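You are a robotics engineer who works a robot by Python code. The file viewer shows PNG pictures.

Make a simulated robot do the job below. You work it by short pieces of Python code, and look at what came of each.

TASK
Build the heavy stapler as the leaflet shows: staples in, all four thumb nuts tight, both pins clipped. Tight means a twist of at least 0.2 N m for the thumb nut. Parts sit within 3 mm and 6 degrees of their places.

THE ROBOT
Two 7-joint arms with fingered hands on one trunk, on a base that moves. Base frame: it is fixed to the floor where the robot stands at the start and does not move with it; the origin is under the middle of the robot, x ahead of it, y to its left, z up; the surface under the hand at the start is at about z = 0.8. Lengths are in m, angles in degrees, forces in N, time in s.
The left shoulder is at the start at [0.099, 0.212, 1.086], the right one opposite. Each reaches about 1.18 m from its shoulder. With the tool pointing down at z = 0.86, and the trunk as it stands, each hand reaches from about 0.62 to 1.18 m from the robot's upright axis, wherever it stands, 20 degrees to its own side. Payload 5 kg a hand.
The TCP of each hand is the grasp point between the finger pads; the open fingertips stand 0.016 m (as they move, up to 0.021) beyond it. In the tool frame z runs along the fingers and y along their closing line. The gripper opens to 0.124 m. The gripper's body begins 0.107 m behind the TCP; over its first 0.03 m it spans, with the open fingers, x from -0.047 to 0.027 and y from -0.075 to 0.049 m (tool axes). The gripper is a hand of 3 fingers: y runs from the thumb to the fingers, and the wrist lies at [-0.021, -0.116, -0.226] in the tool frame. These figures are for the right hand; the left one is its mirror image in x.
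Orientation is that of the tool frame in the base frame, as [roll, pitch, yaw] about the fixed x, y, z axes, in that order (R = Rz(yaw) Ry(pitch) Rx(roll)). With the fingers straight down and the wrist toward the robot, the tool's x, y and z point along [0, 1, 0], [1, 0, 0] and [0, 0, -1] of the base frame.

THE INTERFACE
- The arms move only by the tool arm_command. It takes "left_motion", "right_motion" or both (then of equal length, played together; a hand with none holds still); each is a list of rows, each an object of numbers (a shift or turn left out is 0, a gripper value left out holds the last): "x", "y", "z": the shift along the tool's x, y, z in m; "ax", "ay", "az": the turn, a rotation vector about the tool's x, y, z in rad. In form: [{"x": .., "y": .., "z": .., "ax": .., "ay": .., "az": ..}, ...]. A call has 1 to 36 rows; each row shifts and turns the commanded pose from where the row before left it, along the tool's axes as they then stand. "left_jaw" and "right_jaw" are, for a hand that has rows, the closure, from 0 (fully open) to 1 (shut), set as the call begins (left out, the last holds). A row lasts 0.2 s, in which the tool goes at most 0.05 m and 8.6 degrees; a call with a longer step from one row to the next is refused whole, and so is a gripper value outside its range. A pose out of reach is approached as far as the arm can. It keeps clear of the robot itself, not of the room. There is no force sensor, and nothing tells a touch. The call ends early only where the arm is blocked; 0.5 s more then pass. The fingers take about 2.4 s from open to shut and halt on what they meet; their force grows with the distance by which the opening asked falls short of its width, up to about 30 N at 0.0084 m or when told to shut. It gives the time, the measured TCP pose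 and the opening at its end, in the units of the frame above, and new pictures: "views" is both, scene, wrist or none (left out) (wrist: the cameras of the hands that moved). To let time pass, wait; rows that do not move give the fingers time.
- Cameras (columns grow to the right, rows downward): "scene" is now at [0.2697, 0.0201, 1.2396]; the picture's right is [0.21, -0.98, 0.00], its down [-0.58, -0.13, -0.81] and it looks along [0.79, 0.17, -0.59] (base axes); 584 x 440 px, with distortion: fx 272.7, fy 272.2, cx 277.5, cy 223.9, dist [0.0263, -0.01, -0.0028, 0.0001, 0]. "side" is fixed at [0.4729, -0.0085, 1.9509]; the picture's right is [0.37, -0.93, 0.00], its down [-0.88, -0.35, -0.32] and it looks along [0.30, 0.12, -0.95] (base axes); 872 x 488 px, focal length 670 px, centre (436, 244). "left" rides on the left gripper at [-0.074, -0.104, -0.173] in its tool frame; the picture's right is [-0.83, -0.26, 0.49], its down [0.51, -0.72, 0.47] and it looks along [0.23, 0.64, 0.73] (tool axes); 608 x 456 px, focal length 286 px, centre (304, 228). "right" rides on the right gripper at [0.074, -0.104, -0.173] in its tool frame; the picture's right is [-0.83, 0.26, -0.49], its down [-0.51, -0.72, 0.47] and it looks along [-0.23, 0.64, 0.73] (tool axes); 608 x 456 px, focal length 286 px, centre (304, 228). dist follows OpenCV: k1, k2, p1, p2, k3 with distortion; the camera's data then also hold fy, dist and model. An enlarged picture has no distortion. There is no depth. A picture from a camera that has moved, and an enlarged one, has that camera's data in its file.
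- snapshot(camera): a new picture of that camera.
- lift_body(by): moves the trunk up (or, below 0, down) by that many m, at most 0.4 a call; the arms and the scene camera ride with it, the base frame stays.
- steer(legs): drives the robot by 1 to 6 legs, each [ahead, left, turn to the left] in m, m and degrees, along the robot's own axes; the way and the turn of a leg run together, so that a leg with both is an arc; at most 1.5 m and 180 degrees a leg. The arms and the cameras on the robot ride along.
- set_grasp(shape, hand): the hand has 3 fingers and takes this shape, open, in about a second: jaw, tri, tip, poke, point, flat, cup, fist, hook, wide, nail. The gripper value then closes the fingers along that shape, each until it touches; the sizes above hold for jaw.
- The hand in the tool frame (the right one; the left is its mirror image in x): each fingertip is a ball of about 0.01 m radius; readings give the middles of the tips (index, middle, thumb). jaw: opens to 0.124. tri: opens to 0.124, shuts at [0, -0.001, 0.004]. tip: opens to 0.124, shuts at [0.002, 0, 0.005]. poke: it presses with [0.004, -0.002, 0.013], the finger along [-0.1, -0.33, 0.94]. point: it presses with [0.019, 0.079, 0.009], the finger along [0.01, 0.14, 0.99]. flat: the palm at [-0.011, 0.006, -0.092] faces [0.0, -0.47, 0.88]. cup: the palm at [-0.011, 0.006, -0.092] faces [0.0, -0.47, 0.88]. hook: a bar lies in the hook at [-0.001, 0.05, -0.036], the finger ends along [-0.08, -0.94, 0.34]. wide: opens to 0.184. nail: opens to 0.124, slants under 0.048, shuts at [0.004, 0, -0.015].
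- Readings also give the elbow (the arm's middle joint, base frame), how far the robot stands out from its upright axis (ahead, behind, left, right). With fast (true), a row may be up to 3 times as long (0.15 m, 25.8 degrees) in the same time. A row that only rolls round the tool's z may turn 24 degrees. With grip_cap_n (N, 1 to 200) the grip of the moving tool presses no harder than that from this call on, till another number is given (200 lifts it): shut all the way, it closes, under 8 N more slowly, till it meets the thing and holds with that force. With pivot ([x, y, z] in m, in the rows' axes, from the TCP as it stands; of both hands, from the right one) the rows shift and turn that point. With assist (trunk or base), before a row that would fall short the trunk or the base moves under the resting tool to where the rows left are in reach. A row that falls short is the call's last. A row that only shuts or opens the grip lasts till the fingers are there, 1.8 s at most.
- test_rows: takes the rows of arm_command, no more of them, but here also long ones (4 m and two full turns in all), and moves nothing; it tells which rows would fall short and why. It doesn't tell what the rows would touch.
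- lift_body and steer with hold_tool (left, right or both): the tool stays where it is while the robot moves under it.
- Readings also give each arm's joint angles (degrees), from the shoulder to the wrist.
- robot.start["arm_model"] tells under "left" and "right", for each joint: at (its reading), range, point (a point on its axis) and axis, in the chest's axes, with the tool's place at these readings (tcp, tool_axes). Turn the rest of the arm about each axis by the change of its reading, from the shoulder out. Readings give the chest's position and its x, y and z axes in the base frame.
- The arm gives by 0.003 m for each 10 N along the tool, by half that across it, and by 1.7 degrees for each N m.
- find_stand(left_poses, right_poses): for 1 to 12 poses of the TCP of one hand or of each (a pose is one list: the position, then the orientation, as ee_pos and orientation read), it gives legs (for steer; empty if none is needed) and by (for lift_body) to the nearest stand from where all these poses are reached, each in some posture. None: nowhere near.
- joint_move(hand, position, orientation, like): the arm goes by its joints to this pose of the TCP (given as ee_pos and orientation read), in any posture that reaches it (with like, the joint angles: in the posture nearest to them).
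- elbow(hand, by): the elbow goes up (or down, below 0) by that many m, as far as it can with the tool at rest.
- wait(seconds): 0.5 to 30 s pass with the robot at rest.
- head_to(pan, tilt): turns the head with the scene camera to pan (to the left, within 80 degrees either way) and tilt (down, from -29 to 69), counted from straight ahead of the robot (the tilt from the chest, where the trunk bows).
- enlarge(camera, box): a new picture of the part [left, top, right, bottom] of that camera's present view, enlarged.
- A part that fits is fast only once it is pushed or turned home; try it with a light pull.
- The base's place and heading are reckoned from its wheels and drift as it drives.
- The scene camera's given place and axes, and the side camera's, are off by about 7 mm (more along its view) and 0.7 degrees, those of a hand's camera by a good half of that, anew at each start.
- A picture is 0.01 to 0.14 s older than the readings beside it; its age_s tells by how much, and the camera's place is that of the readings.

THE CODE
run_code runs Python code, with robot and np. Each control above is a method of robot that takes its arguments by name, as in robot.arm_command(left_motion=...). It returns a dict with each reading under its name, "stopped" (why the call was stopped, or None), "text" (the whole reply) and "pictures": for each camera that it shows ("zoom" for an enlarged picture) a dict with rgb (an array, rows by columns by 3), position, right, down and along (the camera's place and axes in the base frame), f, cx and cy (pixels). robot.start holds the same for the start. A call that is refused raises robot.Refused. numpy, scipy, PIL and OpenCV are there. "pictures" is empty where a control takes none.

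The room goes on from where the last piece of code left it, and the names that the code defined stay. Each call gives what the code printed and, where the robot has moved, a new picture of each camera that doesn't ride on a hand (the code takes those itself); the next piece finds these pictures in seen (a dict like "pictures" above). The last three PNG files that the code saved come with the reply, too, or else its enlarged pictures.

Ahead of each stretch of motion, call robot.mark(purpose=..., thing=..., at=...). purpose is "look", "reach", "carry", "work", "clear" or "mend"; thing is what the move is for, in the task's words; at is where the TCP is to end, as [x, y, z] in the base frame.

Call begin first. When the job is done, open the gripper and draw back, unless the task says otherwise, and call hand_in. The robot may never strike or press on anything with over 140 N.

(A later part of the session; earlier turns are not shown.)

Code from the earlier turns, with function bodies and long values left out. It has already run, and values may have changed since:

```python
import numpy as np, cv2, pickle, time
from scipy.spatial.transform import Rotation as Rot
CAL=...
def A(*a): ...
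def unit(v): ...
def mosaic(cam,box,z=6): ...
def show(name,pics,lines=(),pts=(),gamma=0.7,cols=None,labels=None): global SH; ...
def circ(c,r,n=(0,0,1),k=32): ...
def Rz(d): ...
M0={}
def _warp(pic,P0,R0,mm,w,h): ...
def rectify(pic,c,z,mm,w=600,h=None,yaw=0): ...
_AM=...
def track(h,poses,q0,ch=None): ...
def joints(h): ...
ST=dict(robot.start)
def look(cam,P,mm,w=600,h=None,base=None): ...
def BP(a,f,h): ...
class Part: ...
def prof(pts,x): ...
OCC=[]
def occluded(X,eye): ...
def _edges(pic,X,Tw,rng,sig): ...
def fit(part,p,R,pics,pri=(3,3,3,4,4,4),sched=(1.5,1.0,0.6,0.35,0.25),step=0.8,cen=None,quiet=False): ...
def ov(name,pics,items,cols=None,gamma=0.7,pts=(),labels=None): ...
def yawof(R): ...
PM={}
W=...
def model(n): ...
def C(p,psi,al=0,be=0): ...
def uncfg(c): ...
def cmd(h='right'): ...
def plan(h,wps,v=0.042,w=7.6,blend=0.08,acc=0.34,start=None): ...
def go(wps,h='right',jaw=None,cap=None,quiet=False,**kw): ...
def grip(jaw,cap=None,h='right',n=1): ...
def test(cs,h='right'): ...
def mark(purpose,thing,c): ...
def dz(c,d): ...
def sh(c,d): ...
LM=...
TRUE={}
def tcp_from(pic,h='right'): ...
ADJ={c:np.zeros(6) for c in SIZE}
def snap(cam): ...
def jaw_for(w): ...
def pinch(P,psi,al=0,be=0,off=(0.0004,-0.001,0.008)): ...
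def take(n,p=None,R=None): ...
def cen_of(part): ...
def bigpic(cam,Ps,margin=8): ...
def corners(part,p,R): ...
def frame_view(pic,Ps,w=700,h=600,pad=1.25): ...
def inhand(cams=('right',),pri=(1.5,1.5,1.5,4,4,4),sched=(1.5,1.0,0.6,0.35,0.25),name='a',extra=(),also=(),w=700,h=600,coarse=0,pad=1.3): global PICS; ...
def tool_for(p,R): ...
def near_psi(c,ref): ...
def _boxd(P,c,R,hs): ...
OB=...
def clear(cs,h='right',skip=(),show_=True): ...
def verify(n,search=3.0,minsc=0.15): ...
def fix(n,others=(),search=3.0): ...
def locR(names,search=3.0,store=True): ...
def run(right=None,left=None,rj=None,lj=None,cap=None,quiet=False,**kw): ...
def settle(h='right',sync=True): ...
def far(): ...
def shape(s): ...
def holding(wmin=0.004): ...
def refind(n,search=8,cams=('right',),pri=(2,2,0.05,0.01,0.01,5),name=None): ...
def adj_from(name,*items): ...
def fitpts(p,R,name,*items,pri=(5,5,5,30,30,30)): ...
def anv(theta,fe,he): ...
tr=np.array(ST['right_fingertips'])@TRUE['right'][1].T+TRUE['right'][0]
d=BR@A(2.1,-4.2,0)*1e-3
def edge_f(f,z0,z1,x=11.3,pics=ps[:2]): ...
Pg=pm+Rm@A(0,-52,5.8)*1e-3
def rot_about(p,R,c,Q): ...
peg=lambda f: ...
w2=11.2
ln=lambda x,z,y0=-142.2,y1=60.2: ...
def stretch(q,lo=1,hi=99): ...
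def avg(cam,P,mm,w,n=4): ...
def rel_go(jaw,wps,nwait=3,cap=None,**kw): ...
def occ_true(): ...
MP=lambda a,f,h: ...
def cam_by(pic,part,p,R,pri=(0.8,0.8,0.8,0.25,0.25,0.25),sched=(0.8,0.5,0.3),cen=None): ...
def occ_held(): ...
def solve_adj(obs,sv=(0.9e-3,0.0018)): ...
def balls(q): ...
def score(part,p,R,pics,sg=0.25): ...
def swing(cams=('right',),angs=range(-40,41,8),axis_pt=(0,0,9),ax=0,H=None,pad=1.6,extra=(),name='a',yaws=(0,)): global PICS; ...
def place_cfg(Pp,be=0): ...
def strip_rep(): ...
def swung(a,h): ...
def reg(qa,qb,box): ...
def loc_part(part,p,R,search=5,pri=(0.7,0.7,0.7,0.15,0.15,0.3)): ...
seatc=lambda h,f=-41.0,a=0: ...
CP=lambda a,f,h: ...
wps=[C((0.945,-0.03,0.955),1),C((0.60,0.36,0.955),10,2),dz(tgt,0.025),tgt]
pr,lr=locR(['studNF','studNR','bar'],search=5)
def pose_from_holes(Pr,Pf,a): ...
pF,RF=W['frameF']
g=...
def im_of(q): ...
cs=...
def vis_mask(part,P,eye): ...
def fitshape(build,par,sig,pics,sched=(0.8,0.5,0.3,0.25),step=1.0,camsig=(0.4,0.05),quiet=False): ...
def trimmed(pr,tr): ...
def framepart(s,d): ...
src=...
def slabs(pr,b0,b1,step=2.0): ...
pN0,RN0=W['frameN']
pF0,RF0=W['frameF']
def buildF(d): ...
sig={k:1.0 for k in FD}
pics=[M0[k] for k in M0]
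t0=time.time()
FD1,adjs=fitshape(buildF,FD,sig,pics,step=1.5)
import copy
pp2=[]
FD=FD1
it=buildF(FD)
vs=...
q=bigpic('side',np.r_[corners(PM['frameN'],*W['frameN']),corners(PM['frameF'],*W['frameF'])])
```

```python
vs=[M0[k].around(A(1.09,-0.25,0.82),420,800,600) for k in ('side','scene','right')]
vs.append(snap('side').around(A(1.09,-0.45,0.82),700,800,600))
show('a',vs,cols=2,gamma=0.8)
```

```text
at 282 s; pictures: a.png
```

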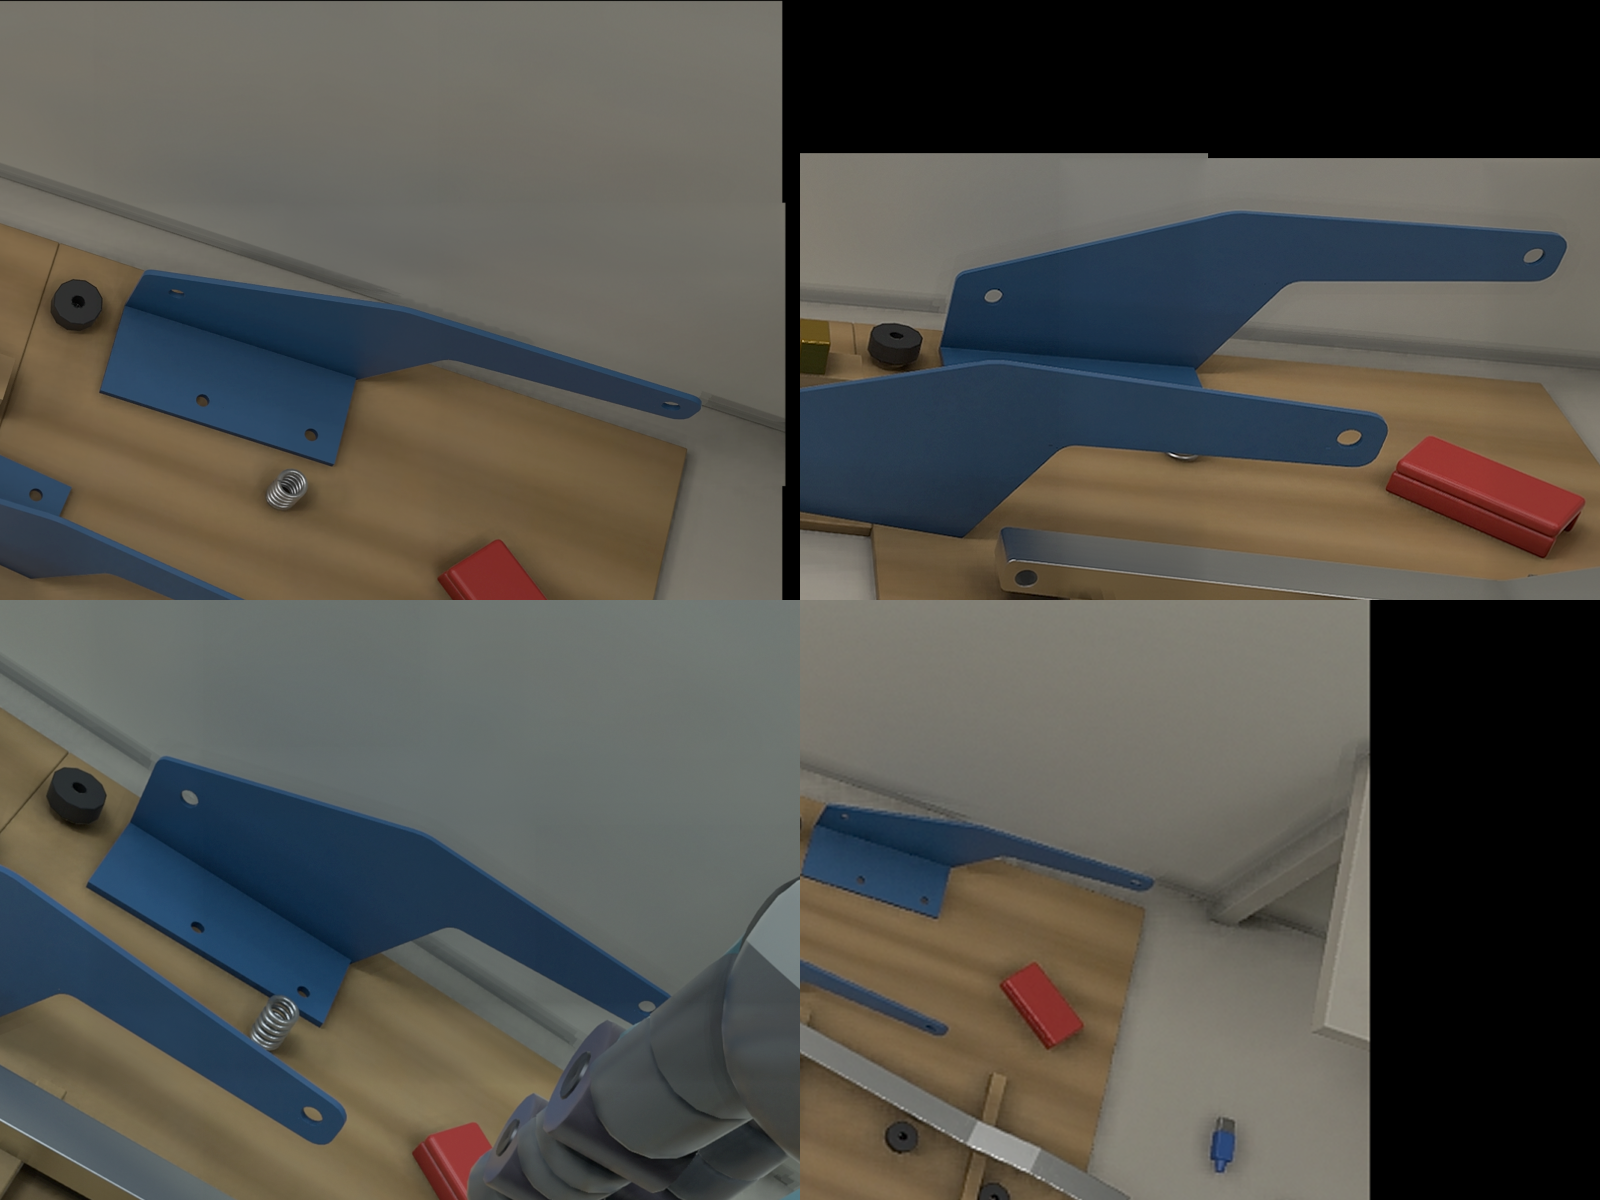

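```python
vs=[stretch(rectify(M0[k],(1.09,-0.08),0.7946,200,600,500,yaw=2)) for k in ('side','scene','right')]+[stretch(rectify(M0[k],(1.10,-0.42),0.7946,200,600,500,yaw=2)) for k in ('side','scene')]+[stretch(rectify(M0['left'],(1.09,-0.08),0.7946,200,600,500,yaw=2))]
vs=[v for v in vs]
L=[np.array([[x+0.035*(0.05-y),y,0.7946] for y in (0.3,-0.7)]) for x in (1.08,1.10,1.12)]
L=[np.array([l[0]+(l[1]-l[0])*t0,l[0]+(l[1]-l[0])*t1]) for l in L for t0,t1 in ((0.285,0.30),(0.77,0.79))]
show('a',vs,lines=L,cols=3,gamma=1.0)
```

```text
at 282 s; pictures: a.png
```

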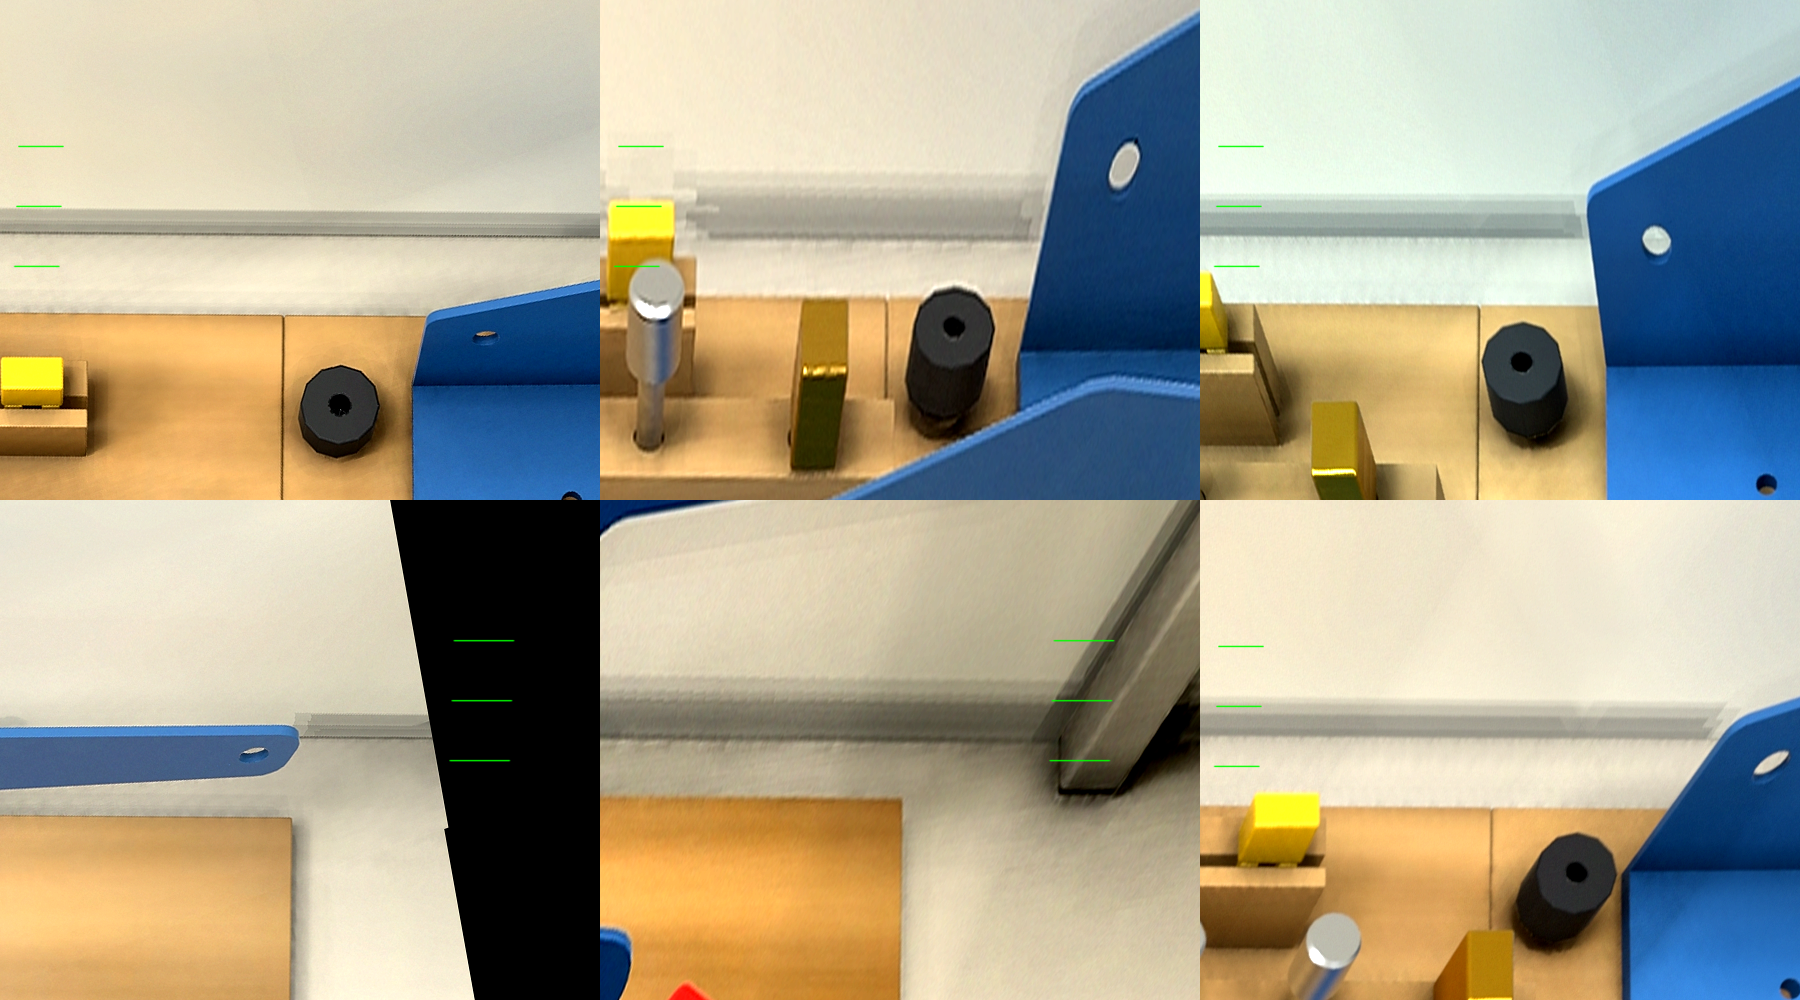

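```python
tp,tR=TRUE['right']; print(ST['right_fingertips'])
def toolview(pic,x,mm=170,w=680,c=(0,-0.045),sg=1):
    # plane x_tool = x ; image right = +y_tool, down = +z_tool
    return _warp(pic,tp+tR@A(x,c[0],c[1]),np.array([tR[:,1],tR[:,2],tR[:,0]]).T,mm,w,w)
qr=mosaic('right',[0,0,608,456],2); ql=bigpic('left',[tp+tR@A(x,y,z) for x in(-.04,.04) for y in(-.08,.08) for z in(-.15,.03)])
vs=[toolview(qr,0.0123),toolview(ql,0.0123)]
G_=[np.array([tp+tR@A(0.0123,y,z) for z in(-.13,.04)]) for y in np.arange(-.08,.081,.02)]+[np.array([tp+tR@A(0.0123,y,z) for y in(-.085,.085)]) for z in np.arange(-.12,.041,.02)]
show('a',vs,lines=G_)
show('b',[frame_view(ql,[tp+tR@A(x,y,z) for x in(-.04,.04) for y in(-.08,.08) for z in(-.15,.03)],800,700,1.0),frame_view(qr,[tp+tR@A(x,y,z) for x in(-.04,.04) for y in(-.05,.08) for z in(-.1,.03)],800,700,1.0)])
```

```text
[[0.0117, 0.0281, 0.0052], [-0.012, 0.0285, 0.0053], [0.0002, -0.0295, 0.0034]]
at 282 s; pictures: a.png, b.png
```

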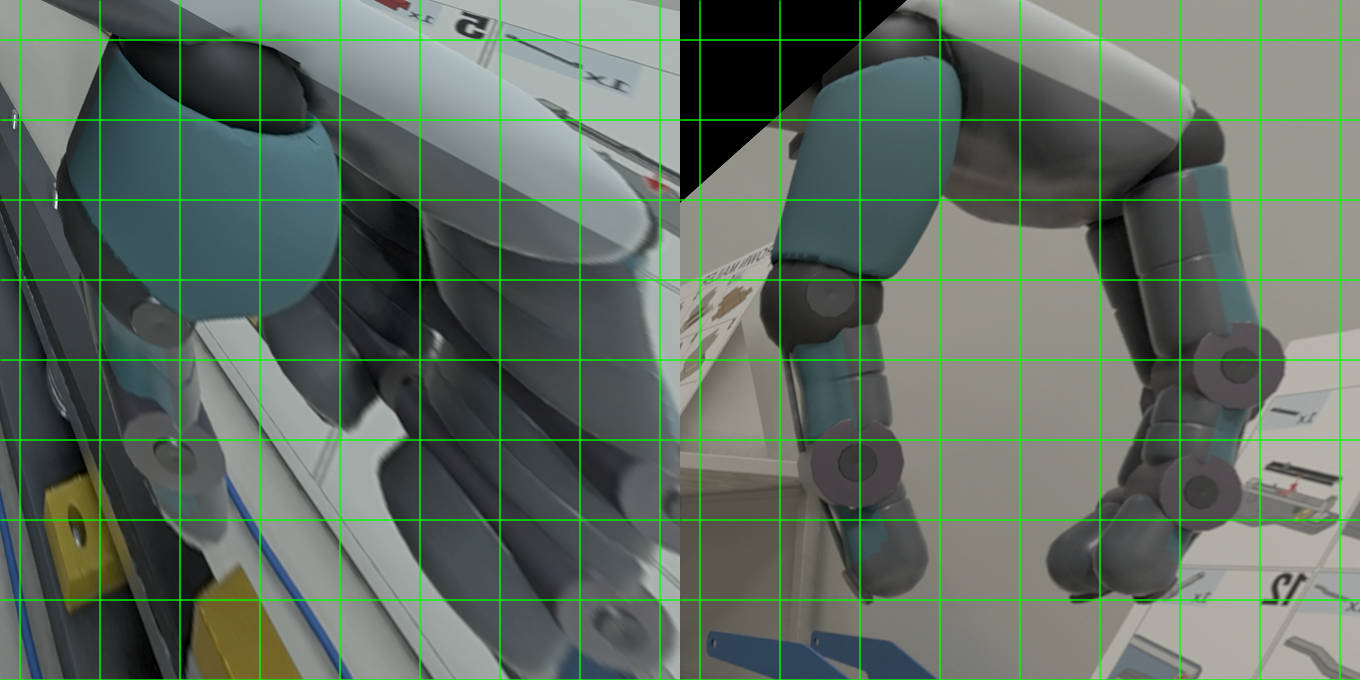

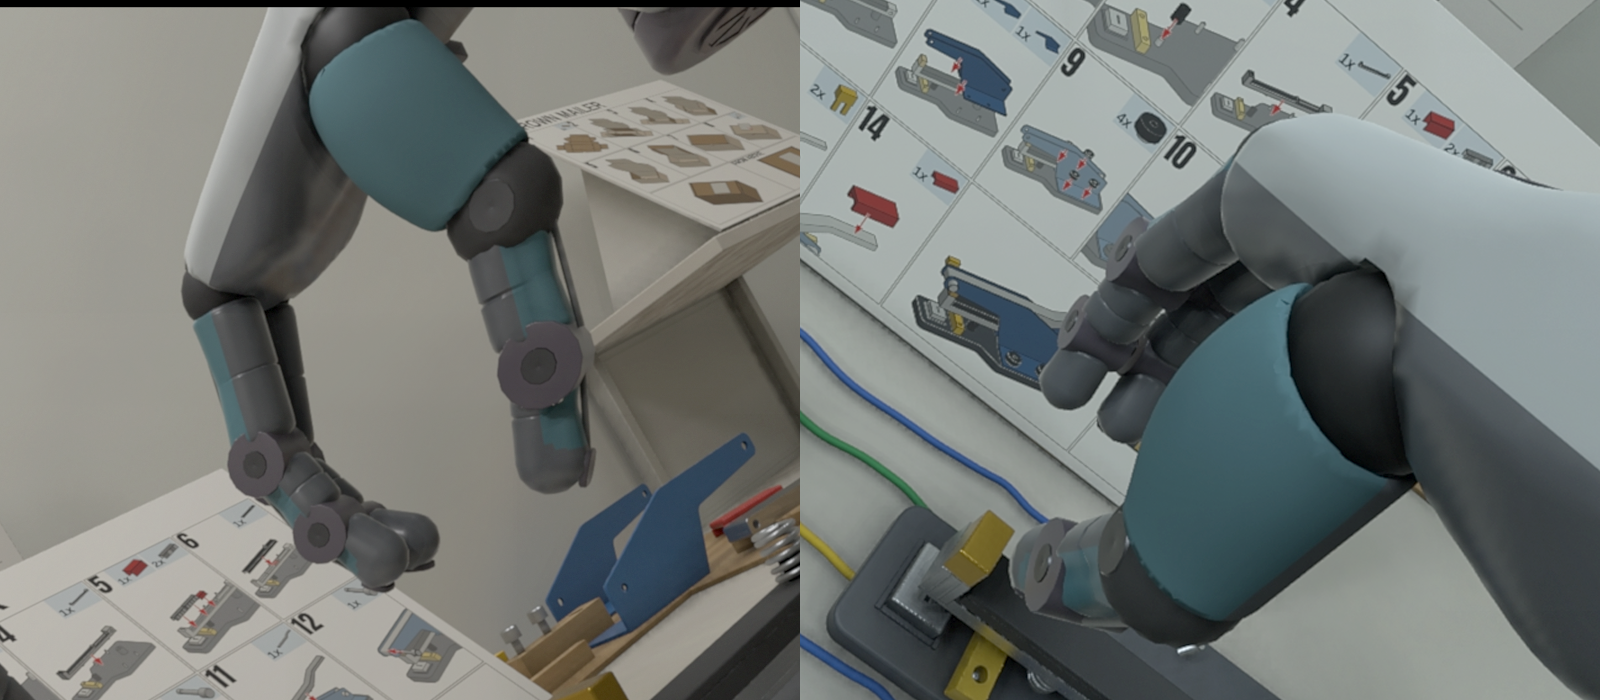

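```python
from matplotlib.path import Path
d=FD; pr=[(d['fr'],0),(d['fr'],d['hr']),(d['fa'],d['ht']),(d['fn'],d['ht']),(d['fn'],d['hn']),(d['fk'],d['hk']),(d['fb'],0)]
g=np.array([(f,h) for f in np.arange(-180,100,.5) for h in np.arange(0.25,92,.5)]); g=g[Path(pr).contains_points(g)]; Vp=len(g)*.25*3; Vf=51*125.5*3.5
print('vol',Vp,Vf,'CoM',(Vp*A(13.7,*g.mean(0))+Vf*A(40.6,-112.5,1.75))/(Vp+Vf))
pF,RF=W['frameF']; psF=yawof(RF)+180
Pg=pF+RF@A(13.7,-57,77)*1e-3
gF=pinch(Pg,psF,12,0,off=(0,-0.0022,0.0042)); hovF=sh(gF,A(-0.006,0,0.045)); print(gF)
far()
OB['wall']=(A(1.1895,0.05,1.2),Rz(2),A(0.1,2,1))
wps=[C((0.575,0.33,0.99),10,6),C((0.96,-0.16,0.99),4,11),hovF]
cs=plan('right',wps,blend=[0.15,0.08]); clear(cs); test(cs)
# carry
def at_seat(s,pg,al):
    return pinch(BP(*pg),182.03,al,0,off=(0,-0.0022,0.0042))
sF=at_seat(1,(13.7,-57,77),5)
w2=[gF,sh(gF,A(-0.012,0,0.03)),C((0.99,-0.22,1.0),4,8),C((0.85,-0.08,1.0),40,5),C((0.62,0.2,1.0),165,5),dz(sF,0.085),sF]
cs2=plan('right',w2,start=hovF,blend=[0,0.01,0.05,0.1,0.1,0.03])
tr=track('right',[uncfg(c) for c in cs+cs2],joints('right'))
for k in range(0,len(tr),4): print(k,np.round((cs+cs2)[k],3),np.round(tr[k][0]).astype(int),round(tr[k][1],4))
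print(_AM['right']['lo'],_AM['right']['hi'])
show('a',[snap('side')],lines=[np.array([c[:3] for c in cs+cs2])])
```

```text
Traceback (most recent call last):
  File "code180", line 1, in <module>
    from matplotlib.path import Path
ModuleNotFoundError: No module named 'matplotlib'
at 282 s; pictures: none, as the robot has not moved
```

```python
d=FD; pr=np.array([(d['fr'],0),(d['fr'],d['hr']),(d['fa'],d['ht']),(d['fn'],d['ht']),(d['fn'],d['hn']),(d['fk'],d['hk']),(d['fb'],0)],np.float32)
mo=cv2.moments(pr); Vp=mo['m00']*3; Vf=51*125.5*3.5
print('vol',Vp,Vf,'CoM',(Vp*A(13.7,mo['m10']/mo['m00'],mo['m01']/mo['m00'])+Vf*A(40.6,-112.5,1.75))/(Vp+Vf))
pF,RF=W['frameF']; psF=yawof(RF)+180
Pg=pF+RF@A(13.7,-57,77)*1e-3
gF=pinch(Pg,psF,12,0,off=(0,-0.0022,0.0042)); hovF=sh(gF,A(-0.006,0,0.045)); print(gF)
far()
OB['wall']=(A(1.1895,0.05,1.2),Rz(2),A(0.1,2,1))
wps=[C((0.575,0.33,0.99),10,6),C((0.96,-0.16,0.99),4,11),hovF]
cs=plan('right',wps,blend=[0.15,0.08]); clear(cs); test(cs)
def at_seat(s,pg,al):
    return pinch(BP(*pg),182.03,al,0,off=(0,-0.0022,0.0042))
sF=at_seat(1,(13.7,-57,77),5)
w2=[gF,sh(gF,A(-0.012,0,0.03)),C((0.99,-0.22,1.0),4,8),C((0.85,-0.08,1.0),40,5),C((0.62,0.2,1.0),165,5),dz(sF,0.085),sF]
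cs2=plan('right',w2,start=hovF,blend=[0,0.01,0.05,0.1,0.1,0.03])
tr=track('right',[uncfg(c) for c in cs+cs2],joints('right'))
for k in range(0,len(tr),4): print(k,np.round((cs+cs2)[k],3),np.round(tr[k][0]).astype(int),round(tr[k][1],4))
print(_AM['right']['lo'],_AM['right']['hi'])
test(cs+cs2)
show('a',[snap('side')],lines=[np.array([c[:3] for c in cs+cs2])])
```

```text
vol 41442.68620297849 22401.75 CoM [ 23.1387 -80.2577  31.8448]
[ 1.0494 -0.2359  0.8813  2.5256 12.      0.    ]
   clear {'wall': (0.001, 'hand6', 25), 'farframe': (0.016, 'tip', 25)} q [115  50 -88  66  71 -40  22] ikerr 0.0
26 rows: every row is in reach
right fingertips at the last pose, as now bent (base frame): [[1.067, -0.222, 0.928], [1.07, -0.246, 0.928], [1.011, -0.237, 0.917]]
0 [ 0.552  0.525  0.957 12.759  3.898  1.142] [120  -4 -90 112  49 -98 100] 0.0
4 [ 0.571  0.391  0.979 10.868  5.343  0.382] [ 121   12  -88  126   50 -100  100] 0.0
8 [0.644 0.244 0.99  8.953 6.875 0.011] [122  33 -88 131  49 -91  89] 0.0
12 [0.745 0.114 0.99  7.353 8.206 0.   ] [121  48 -88 124  49 -76  73] 0.0
16 [ 0.847 -0.016  0.99   5.765  9.529  0.   ] [121  56 -88 110  53 -63  57] 0.0
20 [ 0.95  -0.144  0.985  4.146 10.859  0.   ] [120  57 -88  90  61 -51  40] 0.0
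24 [ 1.039 -0.232  0.93   2.604 11.947  0.   ] [116  50 -88  67  71 -40  23] 0.0
28 [ 1.043 -0.236  0.897  2.526 12.     0.   ] [114  49 -88  65  70 -38  23] 0.0
32 [ 0.95  -0.18   1.    14.35   7.137  0.   ] [121  57 -86  83  79 -51  15] 0.0
36 [ 0.848 -0.075  1.    44.213  5.216  0.   ] [119  60 -83  95  97 -53 -11] 0.0
40 [ 0.787 -0.004  1.    74.141  5.     0.   ] [116  56 -79  96 114 -63 -39] 0.0
44 [  0.732   0.064   1.    104.07    5.      0.   ] [115  49 -77  95 123 -76 -60] 0.0
48 [  0.677   0.131   1.    134.      5.      0.   ] [115  39 -77  95 127 -90 -76] 0.0
52 [  0.619   0.222   0.997 163.858   5.      0.   ] [ 116   25  -79   95  129 -100  -88] 0.0
56 [  0.575   0.381   0.98  179.792   5.      0.   ] [ 116    5  -81   85  127 -103  -93] 0.0
60 [  0.569   0.408   0.892 182.03    5.      0.   ] [ 111    2  -86   82  121 -100  -98] 0.0
[ -66.  -23. -147.    2. -164. -115. -172.] [170. 147. 147. 144. 164. 115. 172.]
61 rows: every row is in reach
right fingertips at the last pose, as now bent (base frame): [[0.536, 0.395, 0.893], [0.534, 0.419, 0.893], [0.594, 0.409, 0.889]]
at 282 s; pictures: scene, side, a.png
```

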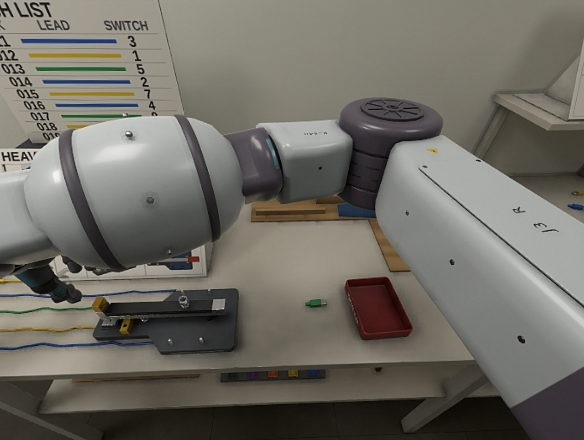

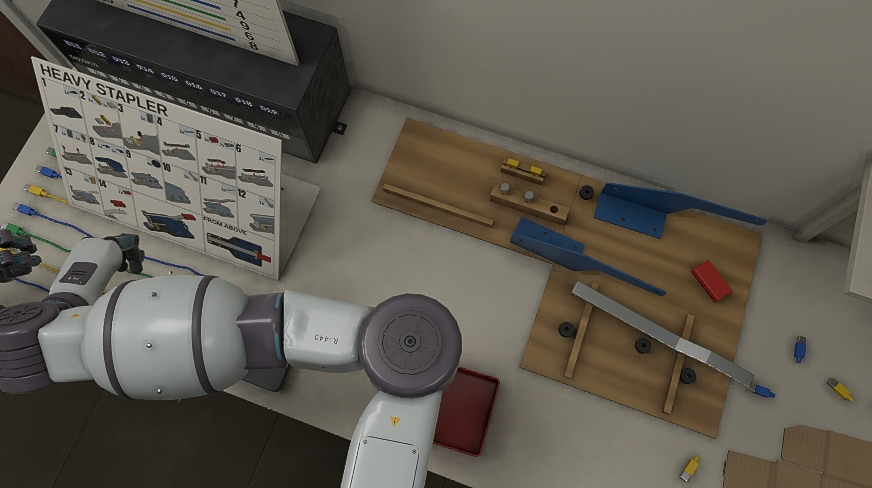

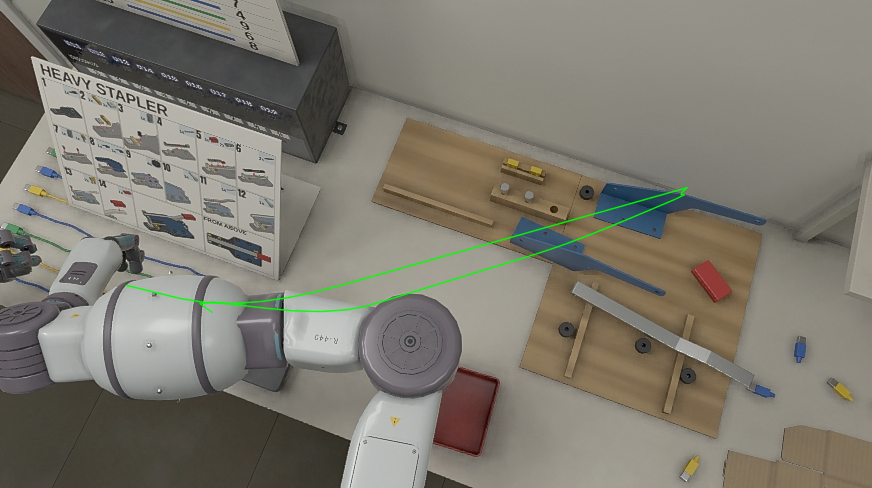

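```python
hovF=sh(gF,A(-0.012,0,0.042))
mark('reach','side frame',gF)
go([wps[0],wps[1],hovF],blend=[0.15,0.08],jaw=jaw_for(0.017),cap=200)
print(ST['right_fingertips'])
def loc_model(n,p=None,R=None,pri=(2.5,2.5,2.5,0.4,0.4,0.4),sched=(3,2,1.2,0.7,0.4,0.25),name='a',extra=(),cen=None):
    if p is None: p,R=W[n]
    part=model(n); ADJ['right']=np.zeros(6); TRUE['right']=tcp_from(snap('right')); occ_true()
    cs=corners(part,p,R); q=bigpic('right',cs)
    cen=(TRUE['right'][0]-p)@R*1e3 if cen is None else cen
    cam_by(q,part,p,R,pri=pri,sched=sched,cen=cen)
    ov(name,[frame_view(q,cs,1200,800,1.05)],[(part,p,R)]+list(extra)); return q
import dis
q=loc_model('frameF'); print(ADJ['right'],q.adj)
settle(sync=False)
```

```text
right at [ 1.0361 -0.2352  0.9246] [ 2.4 12.   0. ] err mm/deg [-1.3  0.7  1.3 -0.1  0.   0. ] w 0.0168 q [116  51 -88  68  70 -40  24] elb [ 0.44 -0.36  1.15] t 288.1
[[0.0121, 0.0183, 0.0051], [-0.0118, 0.018, 0.0044], [-0.0002, -0.02, 0.004]]
  fit d(mm,deg) [ 0.54  0.8   1.09 -0.   -0.16  0.04] n 952 inl 0.98 sd [0.19 0.22 0.14 0.1  0.08 0.05]
[ 0.0002  0.0008  0.0005 -0.0027 -0.0011 -0.0001] [ 0.0002  0.0008  0.0005 -0.0027 -0.0011 -0.0001]
   true right [ 1.0354 -0.2355  0.9227] [ 2.42 11.76  0.01] true-cmd [-2.03  0.48 -0.58 -0.11 -0.24  0.01]
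at 288 s; pictures: scene, side, a.png
```

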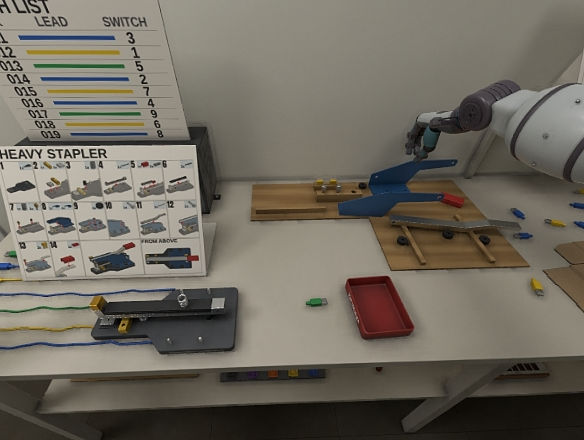

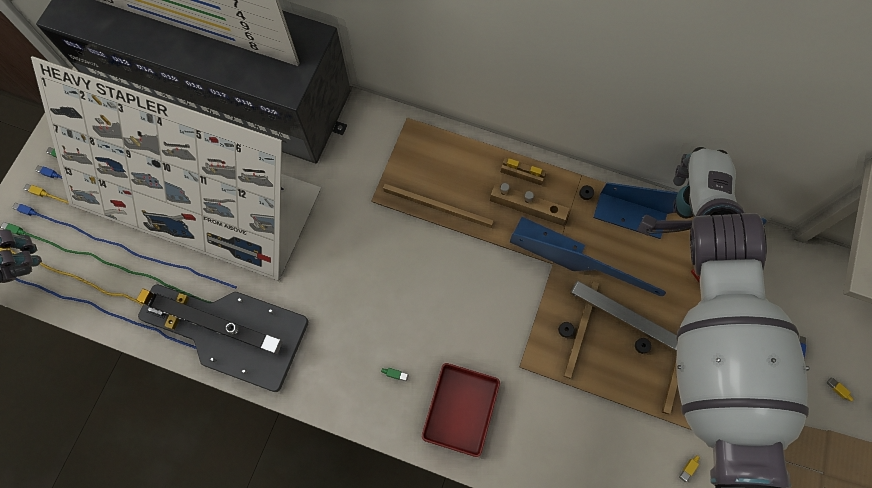

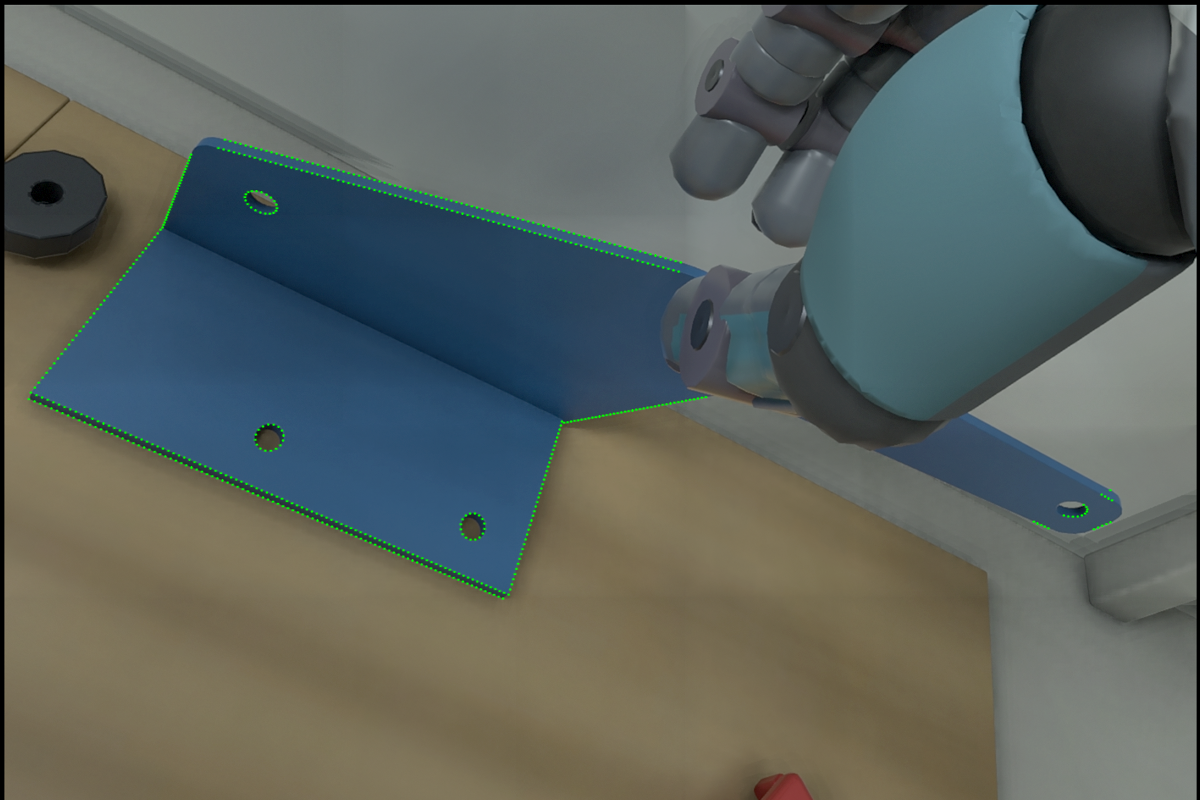

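```python
settle()
ST_side=bigpic('side',[BP(a,f,h) for a in(-80,80) for f in(-190,110) for h in(0,70)])
g0=pinch(Pg,psF,12,0,off=(0,-0.0016,0.0045))
go([dz(g0,0.030),g0],v=[0.02,0.015],blend=0.008)
q=loc_model('frameF'); settle()
tp,tR=TRUE['right']; print('tips in frame',np.round((np.array(ST['right_fingertips'])@tR.T+tp-pF)@RF*1e3,1))
```

```text
true right [ 1.0354 -0.2355  0.9227] [ 2.42 11.76  0.01] true-cmd [-2.03  0.48 -0.58 -0.11 -0.24  0.01]
right at [ 1.0496 -0.2358  0.883 ] [ 2.2 12.9 -0.1] err mm/deg [ 0.9  0.1  1.5 -0.3  0.9 -0.1] w 0.0165 q [112  49 -87  65  69 -36  23] elb [ 0.45 -0.35  1.12] t 289.5
  fit d(mm,deg) [ 1.15  0.3   1.13 -0.11 -0.17  0.07] n 1060 inl 0.97 sd [0.12 0.09 0.12 0.06 0.08 0.05]
   true right [ 1.0487 -0.2368  0.8812] [ 2.42 12.67 -0.03] true-cmd [-0.09 -0.85 -0.34 -0.11  0.67 -0.03]
tips in frame [[ -5.8 -68.2  80.4]
 [ -3.9 -44.   80.7]
 [ 31.8 -56.   73.1]]
at 290 s; pictures: scene, side, a.png
```

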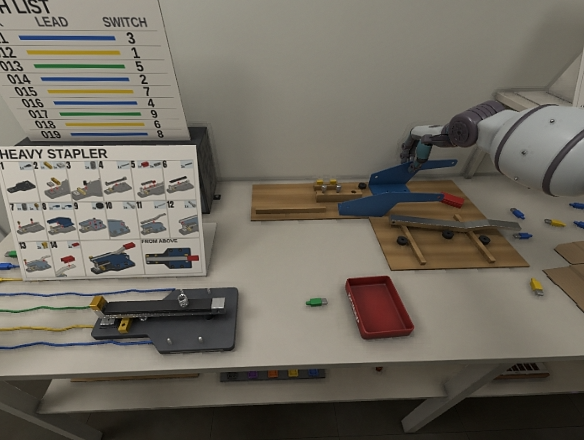

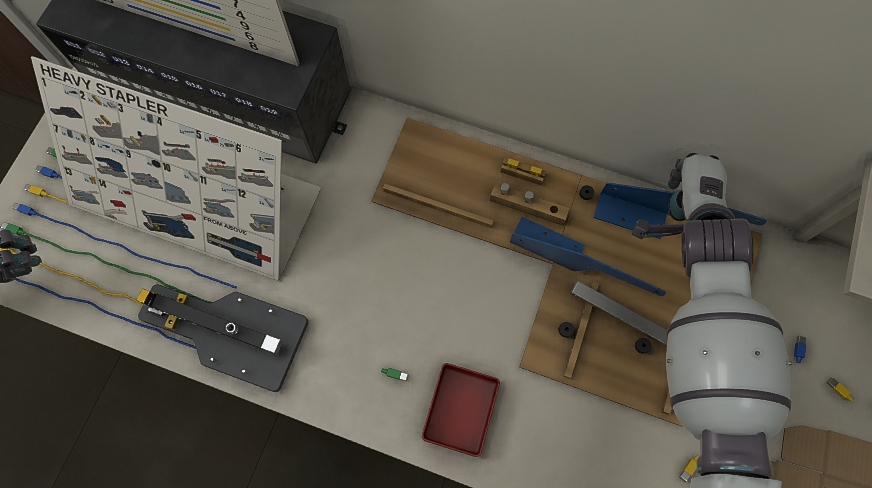

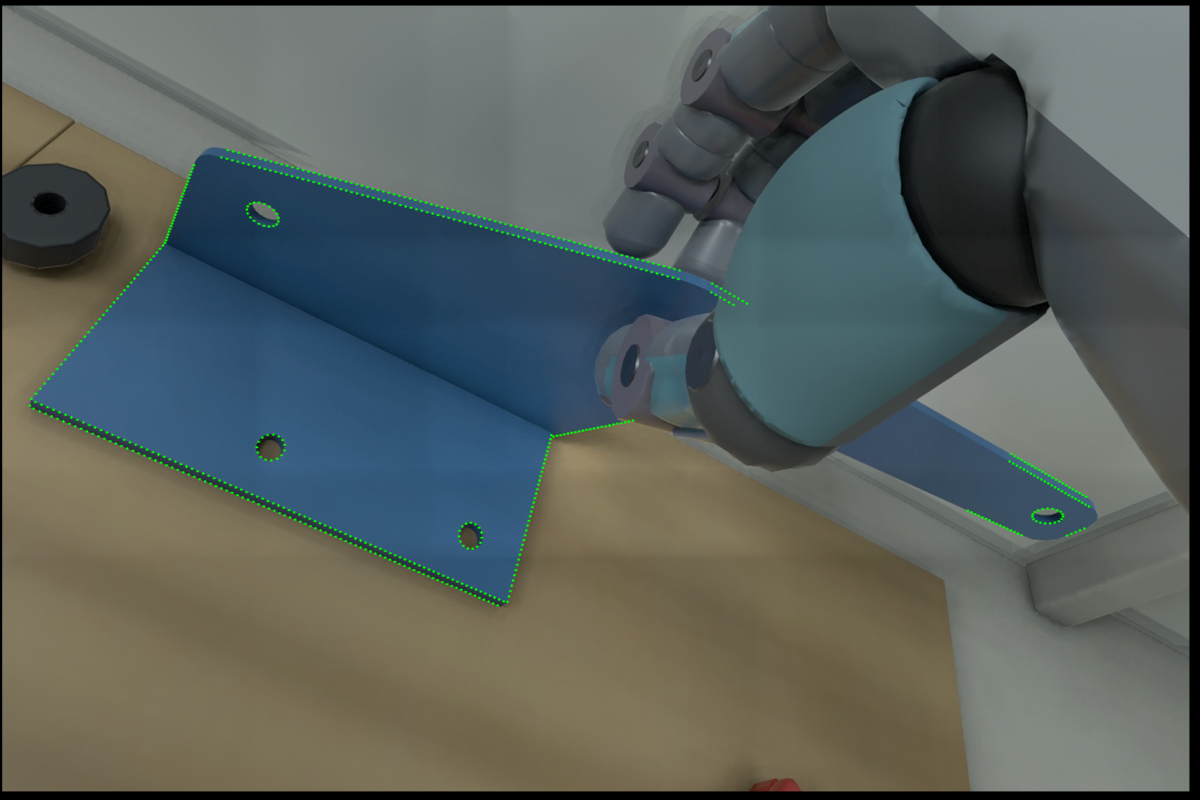

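```python
c=sh(cmd(),A(-0.0003,0,-0.003))
go([c],v=0.01)
grip(1.0,cap=30)
q=loc_model('frameF',name='b'); settle(sync=False); take('frameF')
OB.pop('farframe',None); 
print({k:(np.round(v[1],3)) for k,v in LM.items() if k in('fl1','fl2')})
holding(0.0005) if ST['right_gripper_width']>0.0005 else print('width',ST['right_gripper_width'])
```

```text
right at [ 1.0483 -0.237   0.88  ] [ 2.5 13.  -0.1] err mm/deg [-0.  -0.1  1.8  0.1  0.4 -0. ] w 0.0165 q [112  49 -87  65  69 -36  23] elb [ 0.45 -0.35  1.13] t 290.0
right at [ 1.0494 -0.2365  0.8798] [ 2.3 12.4  0. ] err mm/deg [ 1.1  0.4  1.6 -0.1 -0.2  0.1] w 0.0014 q [112  48 -87  64  70 -36  22] elb [ 0.45 -0.35  1.12] t 291.5
   tips [[11.0, 7.3, 3.0], [-13.7, 7.4, 4.1], [-1.6, -10.2, 3.2]]
  fit d(mm,deg) [ 2.59 -0.    2.87 -0.14 -0.4   0.23] n 768 inl 0.49 sd [0.25 0.18 0.23 0.13 0.19 0.09]
   true right [ 1.0471 -0.2358  0.8761] [ 2.27 11.89  0.07] true-cmd [-1.32  0.99 -2.04 -0.15 -0.78  0.1 ]
{'fl1': array([ 1.005, -0.172,  0.804]), 'fl2': array([ 1.008, -0.23 ,  0.804])}
at 291 s; pictures: scene, side, b.png
```

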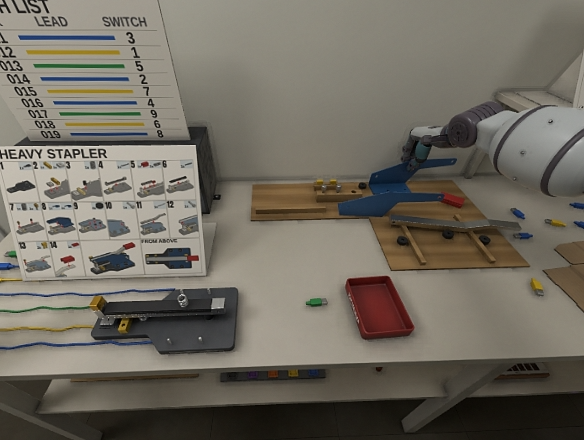

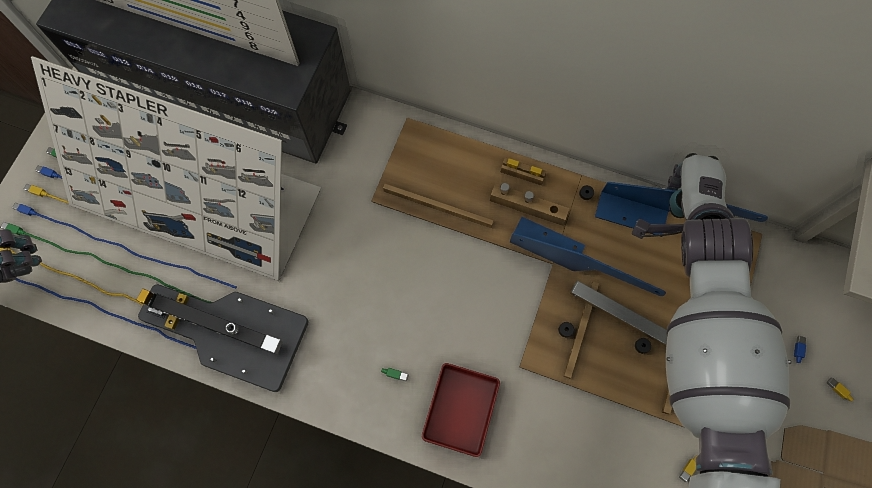

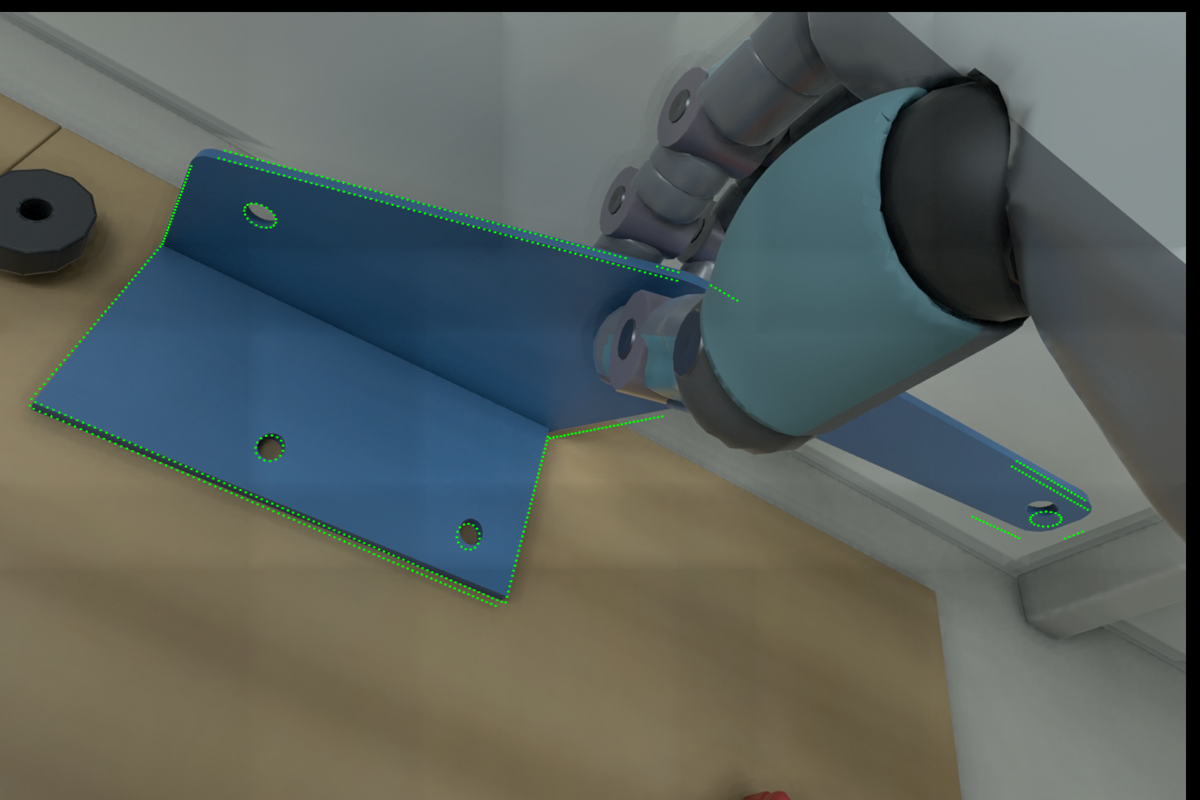

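```python
LM.pop('fl1'); LM.pop('fl2')
c=cmd(); mark('carry','side frame',sF)
go([sh(c,A(-0.003,0,0.025)),C((1.02,-0.23,0.965),2.5,9)],v=[0.015,0.03],blend=0.015)
ADJ['right']=np.zeros(6); settle(sync=False)
p,R=inhand(pri=(2,2,2,6,6,3),sched=(8,5,3,2,1.2,0.7,0.4,0.25),w=1200,h=800,pad=1.05)
print(np.round(Rot.from_matrix(R).as_euler('ZYX',degrees=True),2),ST['right_fingertips'])
```

```text
right at [ 1.0243 -0.2311  0.9657] [ 3.   8.7 -0.3] err mm/deg [ 4.3 -1.1  0.7  0.5 -0.3 -0.3] w 0.0013 q [120  51 -88  70  74 -47  21] elb [ 0.44 -0.36  1.17] t 293.1
   true right [ 1.0218 -0.2321  0.9648] [ 2.94  8.63 -0.39] true-cmd [ 1.84 -2.05 -0.25  0.44 -0.37 -0.39]
  fit d(mm,deg) [ 1.05  0.34 -0.16 -0.67 -6.47 -0.46] n 1035 inl 0.97 sd [0.1  0.09 0.12 0.07 0.08 0.05]
   in tool [-58.22   7.29  76.69] in base [ 461.74 -771.41   79.61    4.97   -2.21 -179.35]
[-177.36    3.16    1.43] [[0.011, 0.0073, 0.003], [-0.0137, 0.0074, 0.0041], [-0.0016, -0.0102, 0.0032]]
at 293 s; pictures: scene, side, a.png
```

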